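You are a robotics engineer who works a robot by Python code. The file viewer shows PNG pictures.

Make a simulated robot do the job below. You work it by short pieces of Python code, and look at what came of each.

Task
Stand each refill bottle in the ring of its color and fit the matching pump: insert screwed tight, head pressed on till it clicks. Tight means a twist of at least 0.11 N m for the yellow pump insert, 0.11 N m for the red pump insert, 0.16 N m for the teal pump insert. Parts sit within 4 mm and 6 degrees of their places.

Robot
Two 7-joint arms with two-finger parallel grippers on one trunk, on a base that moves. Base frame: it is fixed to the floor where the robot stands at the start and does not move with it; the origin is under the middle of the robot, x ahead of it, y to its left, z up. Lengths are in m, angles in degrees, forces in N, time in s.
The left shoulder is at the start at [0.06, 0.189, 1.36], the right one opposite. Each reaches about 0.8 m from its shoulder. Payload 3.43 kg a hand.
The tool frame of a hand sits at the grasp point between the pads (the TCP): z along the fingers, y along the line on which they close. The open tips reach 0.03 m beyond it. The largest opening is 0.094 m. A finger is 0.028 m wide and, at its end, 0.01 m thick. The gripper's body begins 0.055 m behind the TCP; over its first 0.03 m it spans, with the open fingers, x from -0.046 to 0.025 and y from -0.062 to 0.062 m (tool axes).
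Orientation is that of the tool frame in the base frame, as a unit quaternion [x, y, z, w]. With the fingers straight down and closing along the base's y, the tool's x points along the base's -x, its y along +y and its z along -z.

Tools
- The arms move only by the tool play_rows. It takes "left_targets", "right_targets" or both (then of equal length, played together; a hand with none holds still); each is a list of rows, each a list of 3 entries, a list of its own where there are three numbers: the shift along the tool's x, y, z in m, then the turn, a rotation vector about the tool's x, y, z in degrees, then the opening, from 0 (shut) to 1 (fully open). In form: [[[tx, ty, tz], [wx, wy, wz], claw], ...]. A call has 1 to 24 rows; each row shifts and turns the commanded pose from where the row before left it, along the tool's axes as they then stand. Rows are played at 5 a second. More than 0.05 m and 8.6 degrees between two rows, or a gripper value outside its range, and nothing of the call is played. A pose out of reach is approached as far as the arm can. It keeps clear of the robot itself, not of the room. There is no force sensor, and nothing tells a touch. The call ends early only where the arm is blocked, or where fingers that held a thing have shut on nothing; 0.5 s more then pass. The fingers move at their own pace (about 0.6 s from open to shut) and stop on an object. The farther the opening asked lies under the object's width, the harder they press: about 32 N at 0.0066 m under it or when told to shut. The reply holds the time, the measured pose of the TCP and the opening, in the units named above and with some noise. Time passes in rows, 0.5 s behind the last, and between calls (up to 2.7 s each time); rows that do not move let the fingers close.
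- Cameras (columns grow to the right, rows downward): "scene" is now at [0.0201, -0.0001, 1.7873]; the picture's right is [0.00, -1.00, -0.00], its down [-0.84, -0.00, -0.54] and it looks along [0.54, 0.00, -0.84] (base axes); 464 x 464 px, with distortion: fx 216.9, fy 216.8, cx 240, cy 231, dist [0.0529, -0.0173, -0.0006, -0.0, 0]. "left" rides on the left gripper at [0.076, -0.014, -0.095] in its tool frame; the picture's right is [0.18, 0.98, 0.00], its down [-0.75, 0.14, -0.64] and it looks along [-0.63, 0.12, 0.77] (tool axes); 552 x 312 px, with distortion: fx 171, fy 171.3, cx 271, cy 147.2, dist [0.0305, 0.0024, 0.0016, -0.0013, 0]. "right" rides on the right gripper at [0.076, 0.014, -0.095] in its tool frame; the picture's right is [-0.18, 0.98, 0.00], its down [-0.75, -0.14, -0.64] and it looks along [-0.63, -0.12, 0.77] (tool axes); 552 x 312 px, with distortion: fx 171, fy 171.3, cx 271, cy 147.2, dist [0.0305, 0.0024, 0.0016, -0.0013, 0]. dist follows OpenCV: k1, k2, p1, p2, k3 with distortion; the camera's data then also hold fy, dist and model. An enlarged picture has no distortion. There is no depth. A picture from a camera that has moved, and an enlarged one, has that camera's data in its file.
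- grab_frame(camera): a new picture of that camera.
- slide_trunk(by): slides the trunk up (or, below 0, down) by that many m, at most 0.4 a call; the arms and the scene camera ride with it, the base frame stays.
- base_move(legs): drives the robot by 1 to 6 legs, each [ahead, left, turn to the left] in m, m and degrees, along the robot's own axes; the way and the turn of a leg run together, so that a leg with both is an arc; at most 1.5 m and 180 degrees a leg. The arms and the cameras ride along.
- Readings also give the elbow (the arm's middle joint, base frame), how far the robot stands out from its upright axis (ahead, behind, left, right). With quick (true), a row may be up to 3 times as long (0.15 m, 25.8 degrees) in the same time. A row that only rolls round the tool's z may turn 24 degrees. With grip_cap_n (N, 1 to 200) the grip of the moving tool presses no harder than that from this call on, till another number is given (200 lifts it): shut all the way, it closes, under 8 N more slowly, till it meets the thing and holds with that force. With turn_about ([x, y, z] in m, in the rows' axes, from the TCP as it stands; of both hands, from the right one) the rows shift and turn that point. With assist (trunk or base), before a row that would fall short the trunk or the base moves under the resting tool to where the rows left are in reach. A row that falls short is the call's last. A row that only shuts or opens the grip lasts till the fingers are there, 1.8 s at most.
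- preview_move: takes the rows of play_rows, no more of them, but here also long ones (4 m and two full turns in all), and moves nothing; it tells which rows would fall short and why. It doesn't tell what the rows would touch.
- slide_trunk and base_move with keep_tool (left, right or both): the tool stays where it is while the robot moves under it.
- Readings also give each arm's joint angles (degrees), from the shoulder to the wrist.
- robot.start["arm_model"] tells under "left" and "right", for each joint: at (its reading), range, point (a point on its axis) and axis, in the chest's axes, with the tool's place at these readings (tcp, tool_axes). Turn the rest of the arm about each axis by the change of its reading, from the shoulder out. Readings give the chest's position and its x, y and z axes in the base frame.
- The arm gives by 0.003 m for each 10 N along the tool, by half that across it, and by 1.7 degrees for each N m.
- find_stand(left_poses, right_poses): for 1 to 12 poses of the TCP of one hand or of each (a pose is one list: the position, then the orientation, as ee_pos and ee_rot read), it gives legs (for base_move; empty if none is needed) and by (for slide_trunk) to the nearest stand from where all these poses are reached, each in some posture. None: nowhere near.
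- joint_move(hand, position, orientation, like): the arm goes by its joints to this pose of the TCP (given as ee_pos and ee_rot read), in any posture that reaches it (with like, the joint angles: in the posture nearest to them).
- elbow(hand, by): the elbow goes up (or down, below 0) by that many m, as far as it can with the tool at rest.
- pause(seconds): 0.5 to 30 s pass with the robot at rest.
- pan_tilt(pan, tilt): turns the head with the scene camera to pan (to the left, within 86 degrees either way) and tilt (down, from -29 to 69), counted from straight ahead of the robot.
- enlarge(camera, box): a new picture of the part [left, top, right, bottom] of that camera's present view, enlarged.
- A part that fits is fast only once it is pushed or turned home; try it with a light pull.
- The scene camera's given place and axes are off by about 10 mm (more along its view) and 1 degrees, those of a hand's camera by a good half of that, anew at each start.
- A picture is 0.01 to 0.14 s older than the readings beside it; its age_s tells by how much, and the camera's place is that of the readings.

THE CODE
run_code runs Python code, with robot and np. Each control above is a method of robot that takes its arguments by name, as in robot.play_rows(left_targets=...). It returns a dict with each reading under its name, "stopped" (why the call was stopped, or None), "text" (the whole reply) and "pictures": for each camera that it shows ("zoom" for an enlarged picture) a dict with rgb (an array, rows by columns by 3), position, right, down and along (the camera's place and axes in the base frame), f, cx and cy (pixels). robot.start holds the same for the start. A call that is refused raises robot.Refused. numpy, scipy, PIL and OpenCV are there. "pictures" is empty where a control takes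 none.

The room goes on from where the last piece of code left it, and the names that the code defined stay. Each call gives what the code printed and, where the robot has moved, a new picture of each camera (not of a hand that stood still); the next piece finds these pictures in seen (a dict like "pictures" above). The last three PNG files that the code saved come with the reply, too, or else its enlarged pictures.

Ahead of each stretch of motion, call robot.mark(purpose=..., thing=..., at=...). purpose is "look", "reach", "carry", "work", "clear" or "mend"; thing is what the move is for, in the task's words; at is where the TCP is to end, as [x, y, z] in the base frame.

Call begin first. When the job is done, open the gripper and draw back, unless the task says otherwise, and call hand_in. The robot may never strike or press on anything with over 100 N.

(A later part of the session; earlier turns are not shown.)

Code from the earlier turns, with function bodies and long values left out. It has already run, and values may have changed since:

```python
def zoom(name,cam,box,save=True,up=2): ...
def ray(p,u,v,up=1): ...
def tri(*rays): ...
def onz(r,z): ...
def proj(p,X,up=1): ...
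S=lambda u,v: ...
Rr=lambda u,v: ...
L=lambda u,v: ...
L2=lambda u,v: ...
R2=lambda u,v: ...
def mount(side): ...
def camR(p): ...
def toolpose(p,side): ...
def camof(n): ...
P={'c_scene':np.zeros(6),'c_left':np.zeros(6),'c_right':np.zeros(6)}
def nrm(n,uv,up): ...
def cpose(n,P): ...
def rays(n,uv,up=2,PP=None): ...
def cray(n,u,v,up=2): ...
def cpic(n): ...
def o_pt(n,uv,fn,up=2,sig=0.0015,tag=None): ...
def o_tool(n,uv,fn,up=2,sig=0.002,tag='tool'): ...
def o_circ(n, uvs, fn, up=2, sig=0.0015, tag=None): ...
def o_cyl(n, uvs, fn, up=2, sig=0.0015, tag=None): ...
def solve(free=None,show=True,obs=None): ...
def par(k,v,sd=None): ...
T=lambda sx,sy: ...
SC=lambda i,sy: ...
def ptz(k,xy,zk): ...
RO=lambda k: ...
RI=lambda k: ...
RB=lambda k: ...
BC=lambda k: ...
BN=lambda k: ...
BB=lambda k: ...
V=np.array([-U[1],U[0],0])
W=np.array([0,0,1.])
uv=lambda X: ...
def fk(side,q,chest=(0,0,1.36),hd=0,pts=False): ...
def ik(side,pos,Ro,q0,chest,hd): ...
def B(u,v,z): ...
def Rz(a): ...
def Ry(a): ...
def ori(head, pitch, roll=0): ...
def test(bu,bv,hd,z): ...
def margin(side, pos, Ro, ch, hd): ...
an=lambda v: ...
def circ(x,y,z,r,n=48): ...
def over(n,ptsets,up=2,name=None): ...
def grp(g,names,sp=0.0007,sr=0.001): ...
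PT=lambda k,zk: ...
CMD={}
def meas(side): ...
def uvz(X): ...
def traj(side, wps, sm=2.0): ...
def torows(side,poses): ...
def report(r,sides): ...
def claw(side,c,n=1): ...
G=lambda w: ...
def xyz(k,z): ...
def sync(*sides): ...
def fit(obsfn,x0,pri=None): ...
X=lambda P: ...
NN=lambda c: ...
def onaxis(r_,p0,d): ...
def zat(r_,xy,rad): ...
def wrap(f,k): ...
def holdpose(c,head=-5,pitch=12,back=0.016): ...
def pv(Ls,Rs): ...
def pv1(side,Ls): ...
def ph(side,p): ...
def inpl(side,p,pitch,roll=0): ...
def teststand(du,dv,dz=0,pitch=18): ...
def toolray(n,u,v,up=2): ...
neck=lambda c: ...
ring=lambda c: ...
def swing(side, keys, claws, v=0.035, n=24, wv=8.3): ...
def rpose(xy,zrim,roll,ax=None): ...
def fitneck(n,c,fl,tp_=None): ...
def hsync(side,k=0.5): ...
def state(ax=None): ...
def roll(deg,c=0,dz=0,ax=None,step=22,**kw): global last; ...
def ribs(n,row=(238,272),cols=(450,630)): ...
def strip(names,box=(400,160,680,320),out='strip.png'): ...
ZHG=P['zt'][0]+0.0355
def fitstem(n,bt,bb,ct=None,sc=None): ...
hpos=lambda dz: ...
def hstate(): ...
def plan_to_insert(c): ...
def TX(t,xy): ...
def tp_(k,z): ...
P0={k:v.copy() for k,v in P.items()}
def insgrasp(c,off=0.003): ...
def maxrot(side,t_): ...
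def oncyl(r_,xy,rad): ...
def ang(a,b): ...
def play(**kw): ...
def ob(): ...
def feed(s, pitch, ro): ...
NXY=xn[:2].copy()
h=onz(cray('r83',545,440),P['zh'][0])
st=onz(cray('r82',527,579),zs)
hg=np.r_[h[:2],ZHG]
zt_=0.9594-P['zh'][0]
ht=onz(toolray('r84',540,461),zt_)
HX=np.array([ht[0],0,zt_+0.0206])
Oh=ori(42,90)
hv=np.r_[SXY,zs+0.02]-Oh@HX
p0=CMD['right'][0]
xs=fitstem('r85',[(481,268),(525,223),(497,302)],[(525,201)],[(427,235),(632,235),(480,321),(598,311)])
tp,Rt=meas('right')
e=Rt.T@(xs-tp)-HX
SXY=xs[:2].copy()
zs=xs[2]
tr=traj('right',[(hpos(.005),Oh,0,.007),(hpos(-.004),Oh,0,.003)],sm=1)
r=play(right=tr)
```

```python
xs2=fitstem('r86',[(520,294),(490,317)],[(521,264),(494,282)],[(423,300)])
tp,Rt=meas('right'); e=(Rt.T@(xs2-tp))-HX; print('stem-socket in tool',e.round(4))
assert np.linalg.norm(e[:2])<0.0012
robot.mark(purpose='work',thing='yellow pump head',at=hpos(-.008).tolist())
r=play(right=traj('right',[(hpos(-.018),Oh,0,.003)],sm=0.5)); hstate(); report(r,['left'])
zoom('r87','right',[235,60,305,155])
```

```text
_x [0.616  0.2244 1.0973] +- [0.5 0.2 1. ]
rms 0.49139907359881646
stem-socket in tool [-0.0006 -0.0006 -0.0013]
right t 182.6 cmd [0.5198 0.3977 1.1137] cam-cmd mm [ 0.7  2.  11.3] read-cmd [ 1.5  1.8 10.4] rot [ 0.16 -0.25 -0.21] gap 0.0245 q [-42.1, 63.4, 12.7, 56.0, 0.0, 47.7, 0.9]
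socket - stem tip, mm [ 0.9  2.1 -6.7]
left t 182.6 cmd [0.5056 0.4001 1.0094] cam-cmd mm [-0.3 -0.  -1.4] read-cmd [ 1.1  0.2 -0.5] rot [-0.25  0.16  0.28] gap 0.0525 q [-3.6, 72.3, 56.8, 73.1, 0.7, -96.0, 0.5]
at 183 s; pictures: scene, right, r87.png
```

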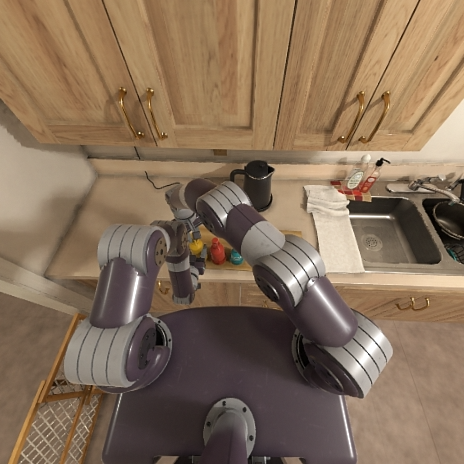

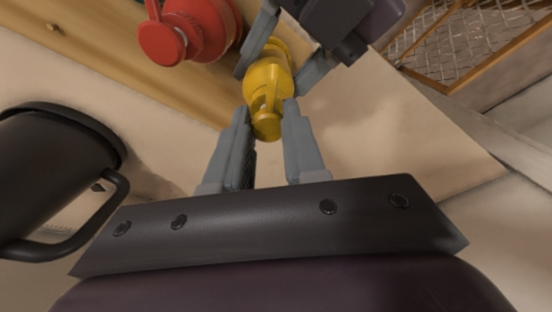

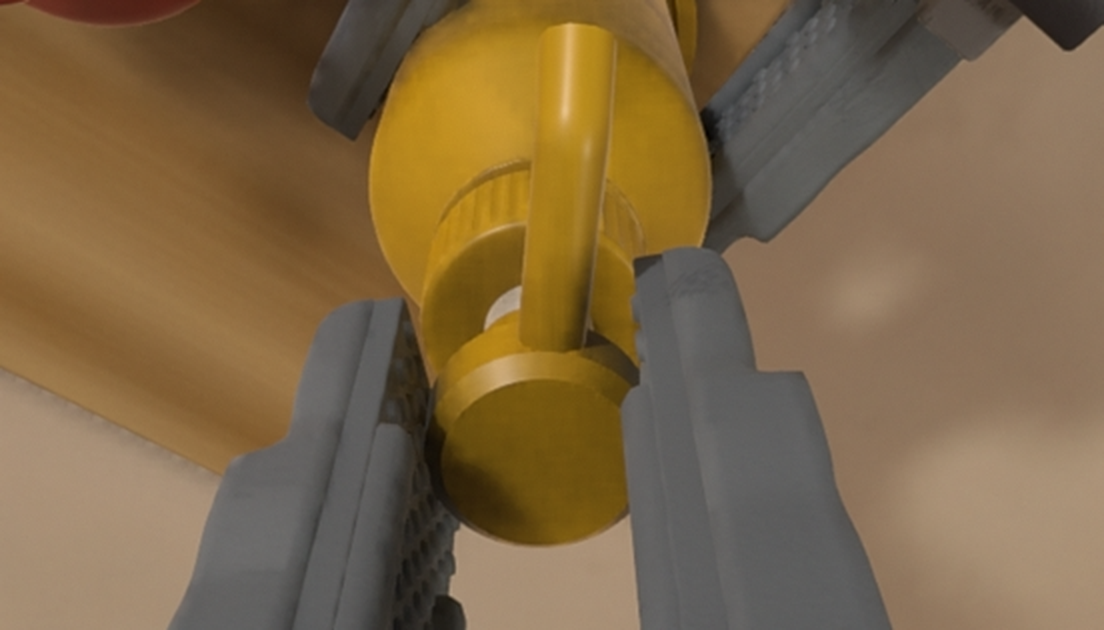

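```python
r=play(right=traj('right',[(hpos(-.008),Oh,0,.006),(hpos(-.004),Oh,0,.002)],sm=0.5)); hstate(); report(r,['left'])
zoom('r88','right',[235,60,305,155])
```

```text
right t 184.0 cmd [0.5198 0.3977 1.1277] cam-cmd mm [ 0.9  0.4 -1.5] read-cmd [ 0.5 -0.2 -1.5] rot [ 0.02 -0.12 -0.27] gap 0.0243 q [-42.2, 62.3, 13.0, 57.0, -0.1, 47.6, 1.1]
socket - stem tip, mm [ 0.9  0.4 -5.5]
left t 184.0 cmd [0.5056 0.4001 1.0094] cam-cmd mm [-0.6 -0.9  1.3] read-cmd [ 0.5 -2.1  1.7] rot [-0.03 -0.21  0.2 ] gap 0.0525 q [-3.9, 71.9, 57.2, 73.5, 0.9, -96.9, 0.3]
at 184 s; pictures: scene, r88.png
```

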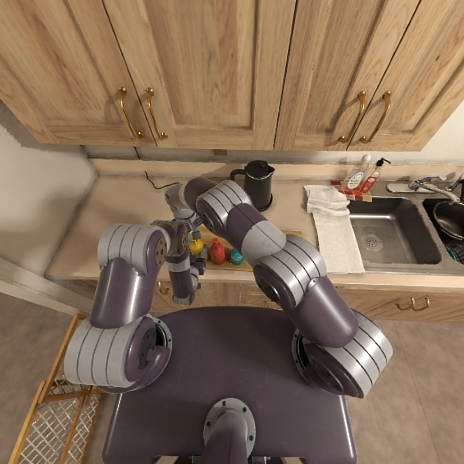

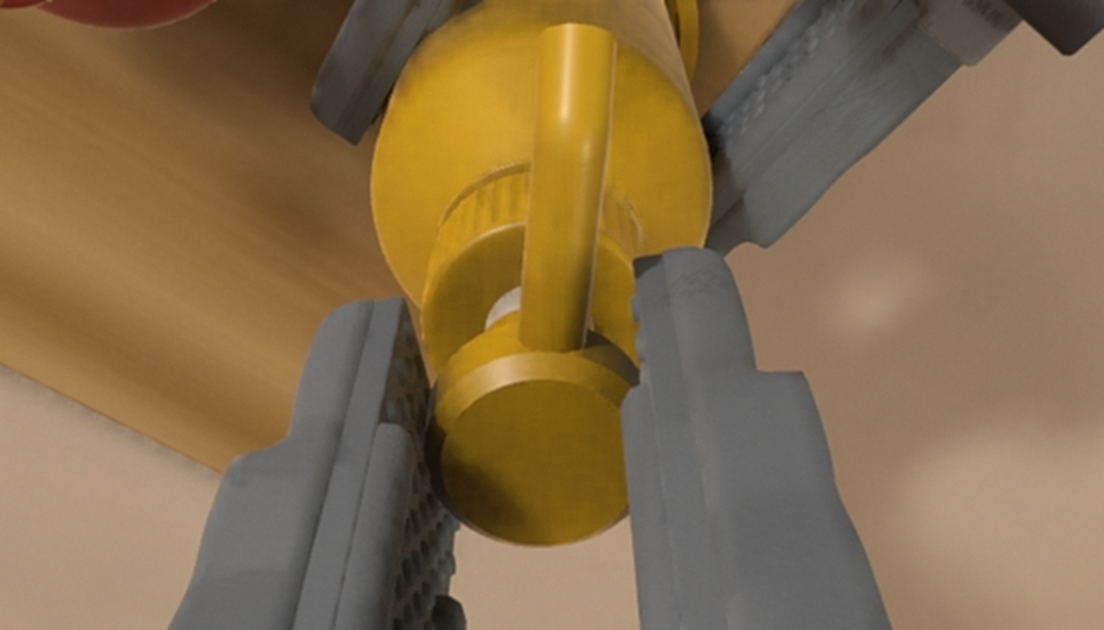

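```python
pe=B(.43,.22,1.21)
robot.mark(purpose='clear',thing='yellow pump head',at=pe.tolist())
r=play(left=claw('left',G(.07)),right=claw('right',G(.045)))
assert r['left_finger_gap']>0.066 and r['right_finger_gap']>0.04
hp0,ho0=CMD['left']; p0,R0=CMD['right']
tl=traj('left',[(hp0-ho0[:,2]*.058,ho0,G(.07),.014),(B(.41,.41,1.07),ori(-8,36),1.0,.02)],sm=1.5)
tr=traj('right',[(p0+W*.045,R0,G(.05),.015),(pe,inpl('right',pe,90),1.0,.03)],sm=2)
print([round(a_[2]*.094,3) for a_ in tl],[round(a_[2]*.094,3) for a_ in tr])
r=play(left=tl,right=tr,preview=True); assert 'every row' in r['text']
r=play(left=tl,right=tr)
zoom('l90','left',[70,0,330,160]);zoom('r90','right',[260,60,440,200]);zoom('s90','scene',[170,190,310,300])
```

```text
left t 184.8 cmd [0.5056 0.4001 1.0094] cam-cmd mm [ 0.1 -1.6 -1.3] read-cmd [ 0.8  0.1 -0.7] rot [-0.02 -0.29  0.1 ] gap 0.0696 q [-3.9, 72.4, 57.2, 73.1, 0.8, -96.9, 0.3]
right t 184.8 cmd [0.5198 0.3977 1.1277] cam-cmd mm [0.3 0.7 1.1] read-cmd [-0.1  0.2  1.4] rot [-0.07 -0.02 -0.19] gap 0.0457 q [-42.2, 62.2, 12.9, 56.9, -0.1, 48.0, 1.1]
[0.07, 0.07, 0.07, 0.07, 0.071, 0.077, 0.085, 0.091, 0.094] [0.045, 0.047, 0.048, 0.051, 0.056, 0.062, 0.069, 0.075, 0.081, 0.088, 0.092, 0.094]
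left hand would fall short: row 9 (row 9: the arm would meet the robot's body; short by 0.005 m and 2.0 degrees; the last pose is in reach with the trunk moved by -0.15 m; with assist the robot looks for a place from which the rows are in reach)
Traceback (most recent call last):
  File "code98", line 10, in <module>
    r=play(left=tl,right=tr,preview=True); assert 'every row' in r['text']
                                                  ^^^^^^^^^^^^^^^^^^^^^^^^
AssertionError
at 185 s; pictures: scene, right, left
```

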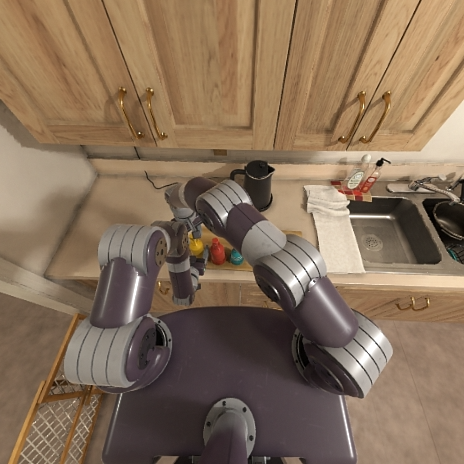

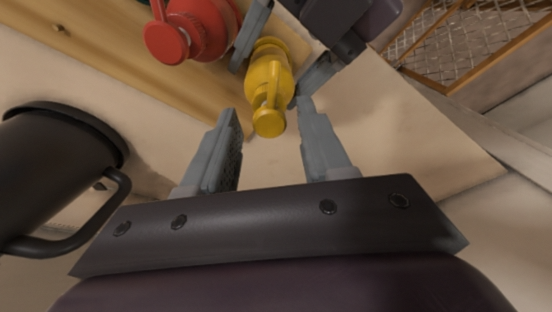

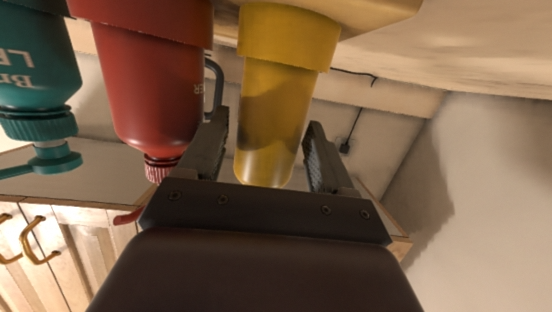

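```python
tl=traj('left',[(hp0-ho0[:,2]*.065,ho0,G(.07),.014),(B(.415,.445,1.06),ori(-20,32),1.0,.02)],sm=1.5)
r=play(left=tl,right=tr,preview=True); assert 'every row' in r['text']
r=play(left=tl,right=tr)
zoom('l90','left',[110,0,330,170]);zoom('r90','right',[250,60,430,180]);zoom('s90','scene',[170,190,310,300])
```

```text
every row is in reach
left t 187.6 cmd [0.415 0.445 1.06 ] cam-cmd mm [-1.1 -3.2  0.4] read-cmd [ 0.3 -1.9 -0.1] rot [-0.03  0.23  0.35] gap 0.0917 q [33.3, 49.8, 61.4, 99.3, -44.1, -78.2, -24.7]
right t 187.6 cmd [0.43 0.22 1.21] cam-cmd mm [ 0.3 -0.2  1.2] read-cmd [-0.4 -0.2  0.4] rot [-0.01 -0.44 -0.13] gap 0.0928 q [-30.7, 18.0, 30.0, 104.4, -0.4, 27.2, 0.8]
at 188 s; pictures: scene, right, left, l90.png, r90.png, s90.png
```

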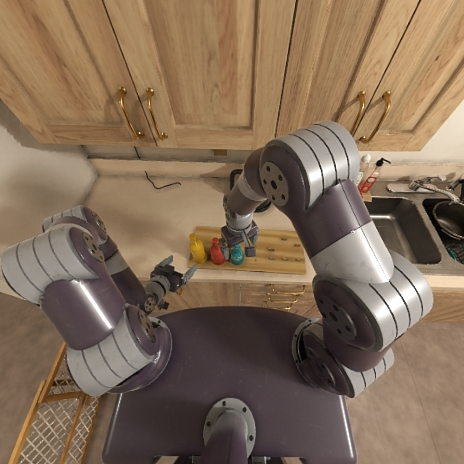

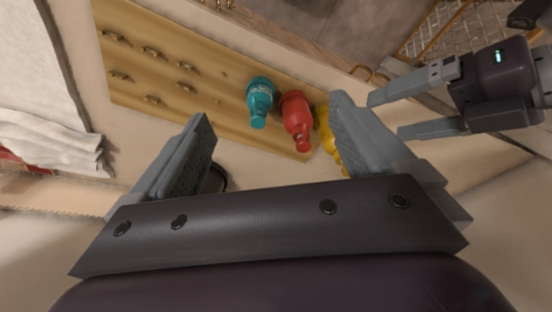

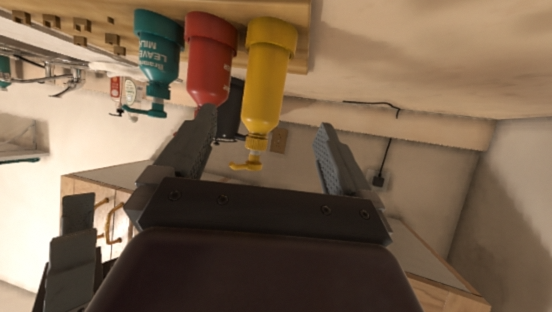

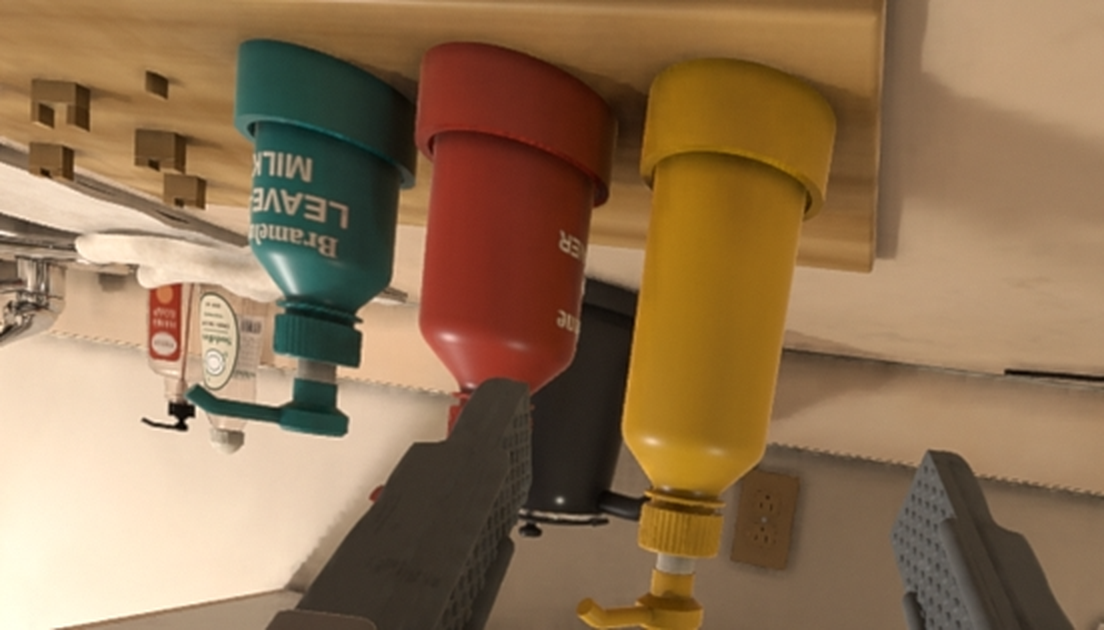

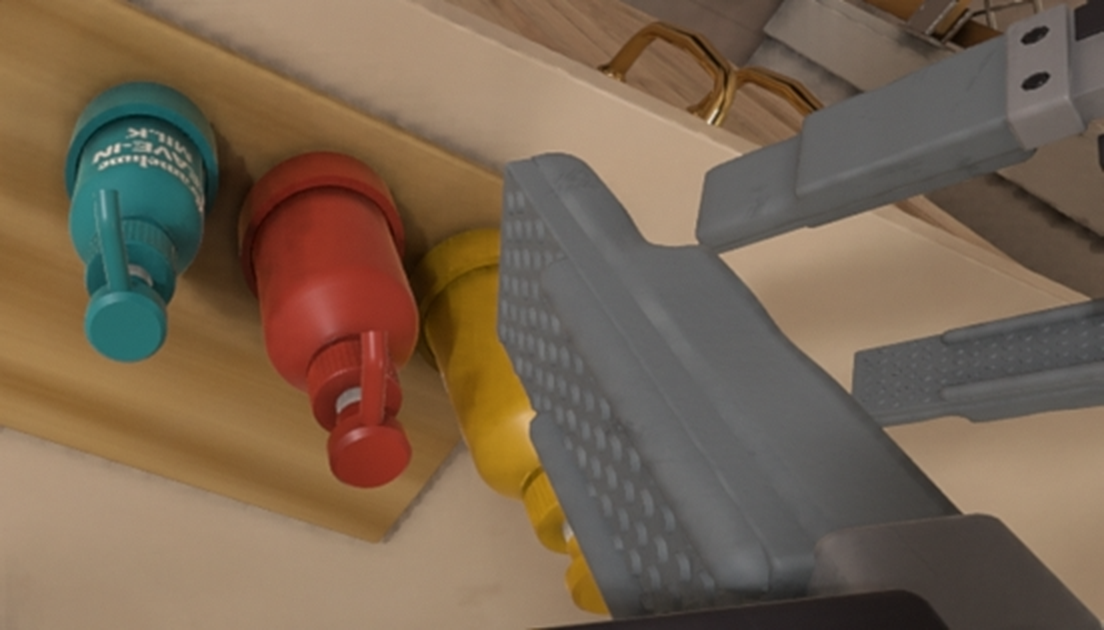

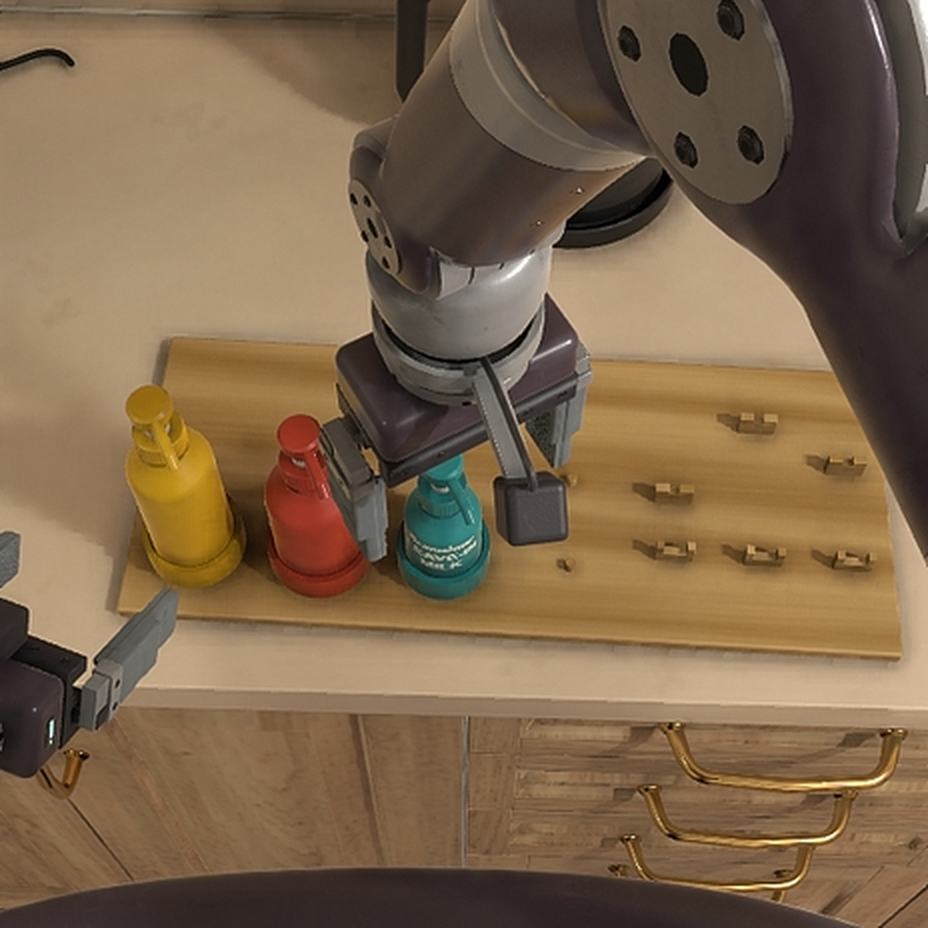

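```python
for k,p_ in (('trFL',(171,337)),('trNL',(119,609)),('trNR',(902,654))):
    X_=onz(cray('s90',*p_),P['zt'][0]); print(k,'shift from start',uv(X_[:2]-P0[k]),np.linalg.norm(X_[:2]-P0[k]).round(4))
print('T',uvz(onz(cray('r90',125,331),P['bT'][3]+.0328)),uv(P['gT']))
print('R',uvz(tri(cray('r90',370,458),cray('s90',298,432))[0]),uv(P['gR']),P['bR'][3]+.0328)
print('Y',uvz(onz(cray('s90',147,402),P['bY'][3]+.0328)),uv(P['gY']))
zoom('l91','left',[215,115,295,180]);zoom('l92','left',[115,70,185,125]);zoom('r91','right',[275,110,335,160])
for c in 'TY':
    n='l91' if c=='Y' else 'l92'
    over(n,[circ(*P['g'+c][:2],P['b'+c][3]+.0308,.0128),circ(*P['g'+c][:2],P['b'+c][3]-.017,.0153)])
```

```text
trFL shift from start [0.018  0.0254] 0.0311
trNL shift from start [0.0191 0.033 ] 0.0381
trNR shift from start [-0.0031  0.0345] 0.0347
T [0.5146 0.2308 1.0598] [0.515  0.2316]
R [0.5198 0.3162 1.0796] [0.5188 0.3143] 1.084064547717646
Y [0.5206 0.4    1.1093] [0.5227 0.399 ]
at 188 s; pictures: r91.png, l92.png, l91.png
```

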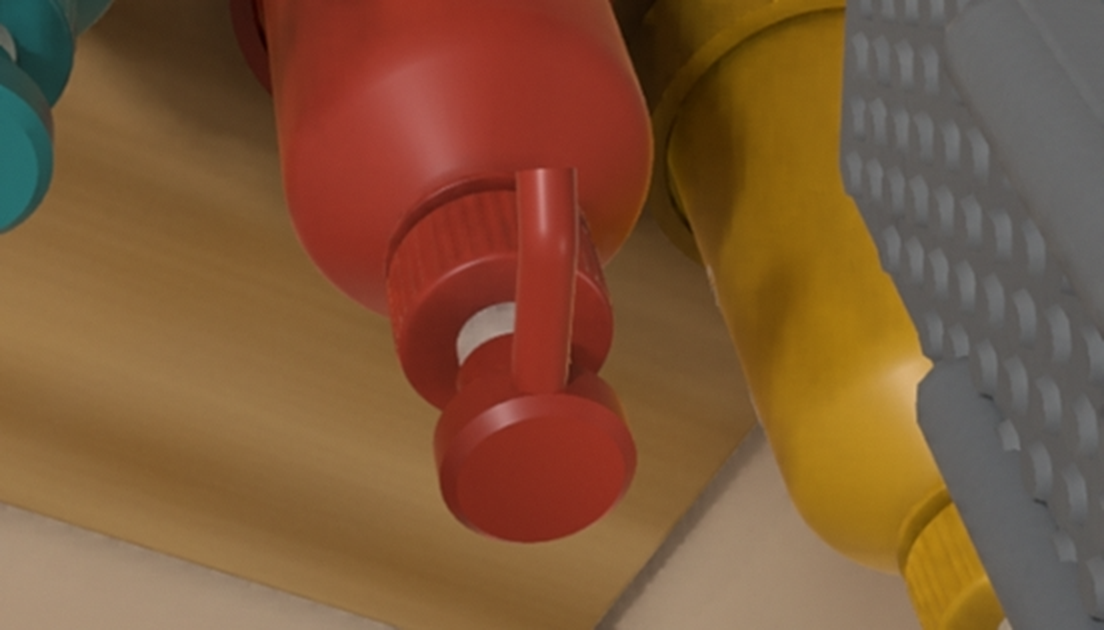

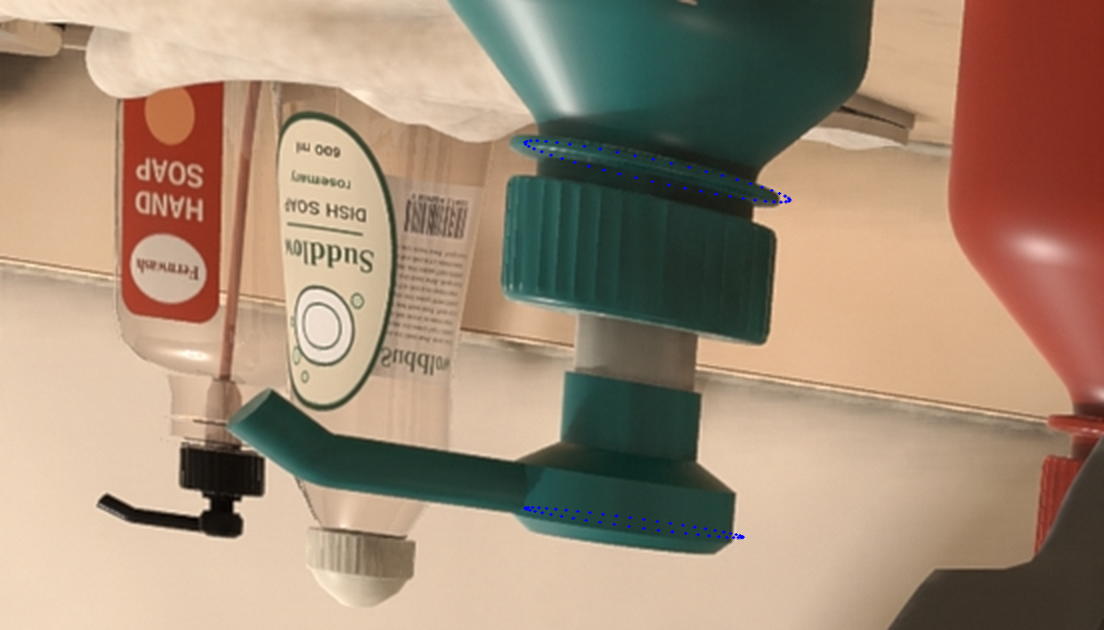

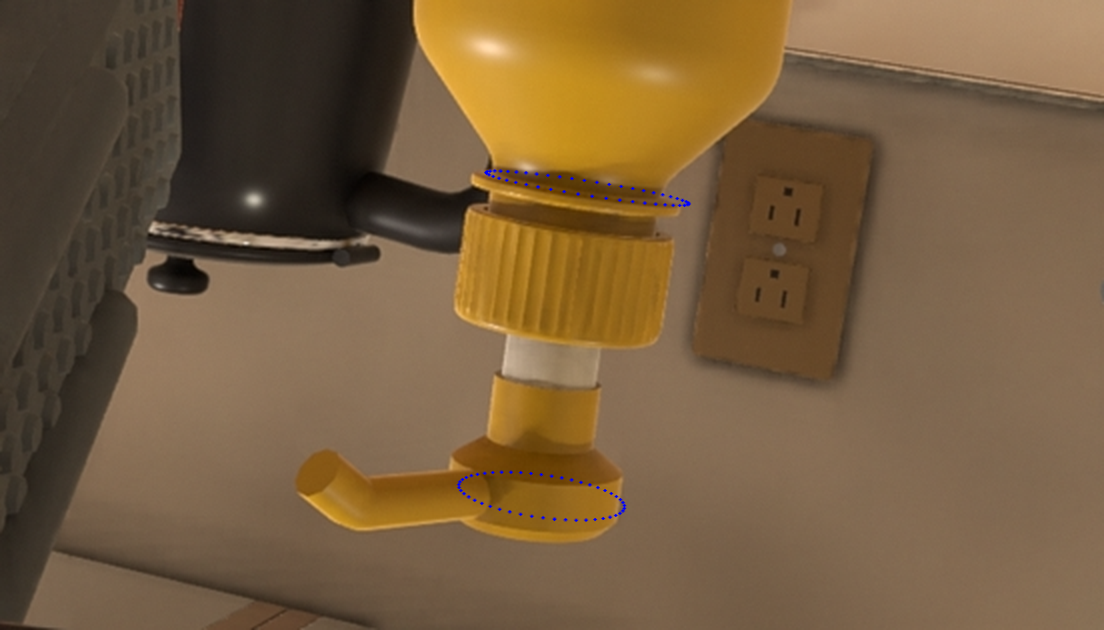

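Request:
hand_in()

```text
Handed in.
```

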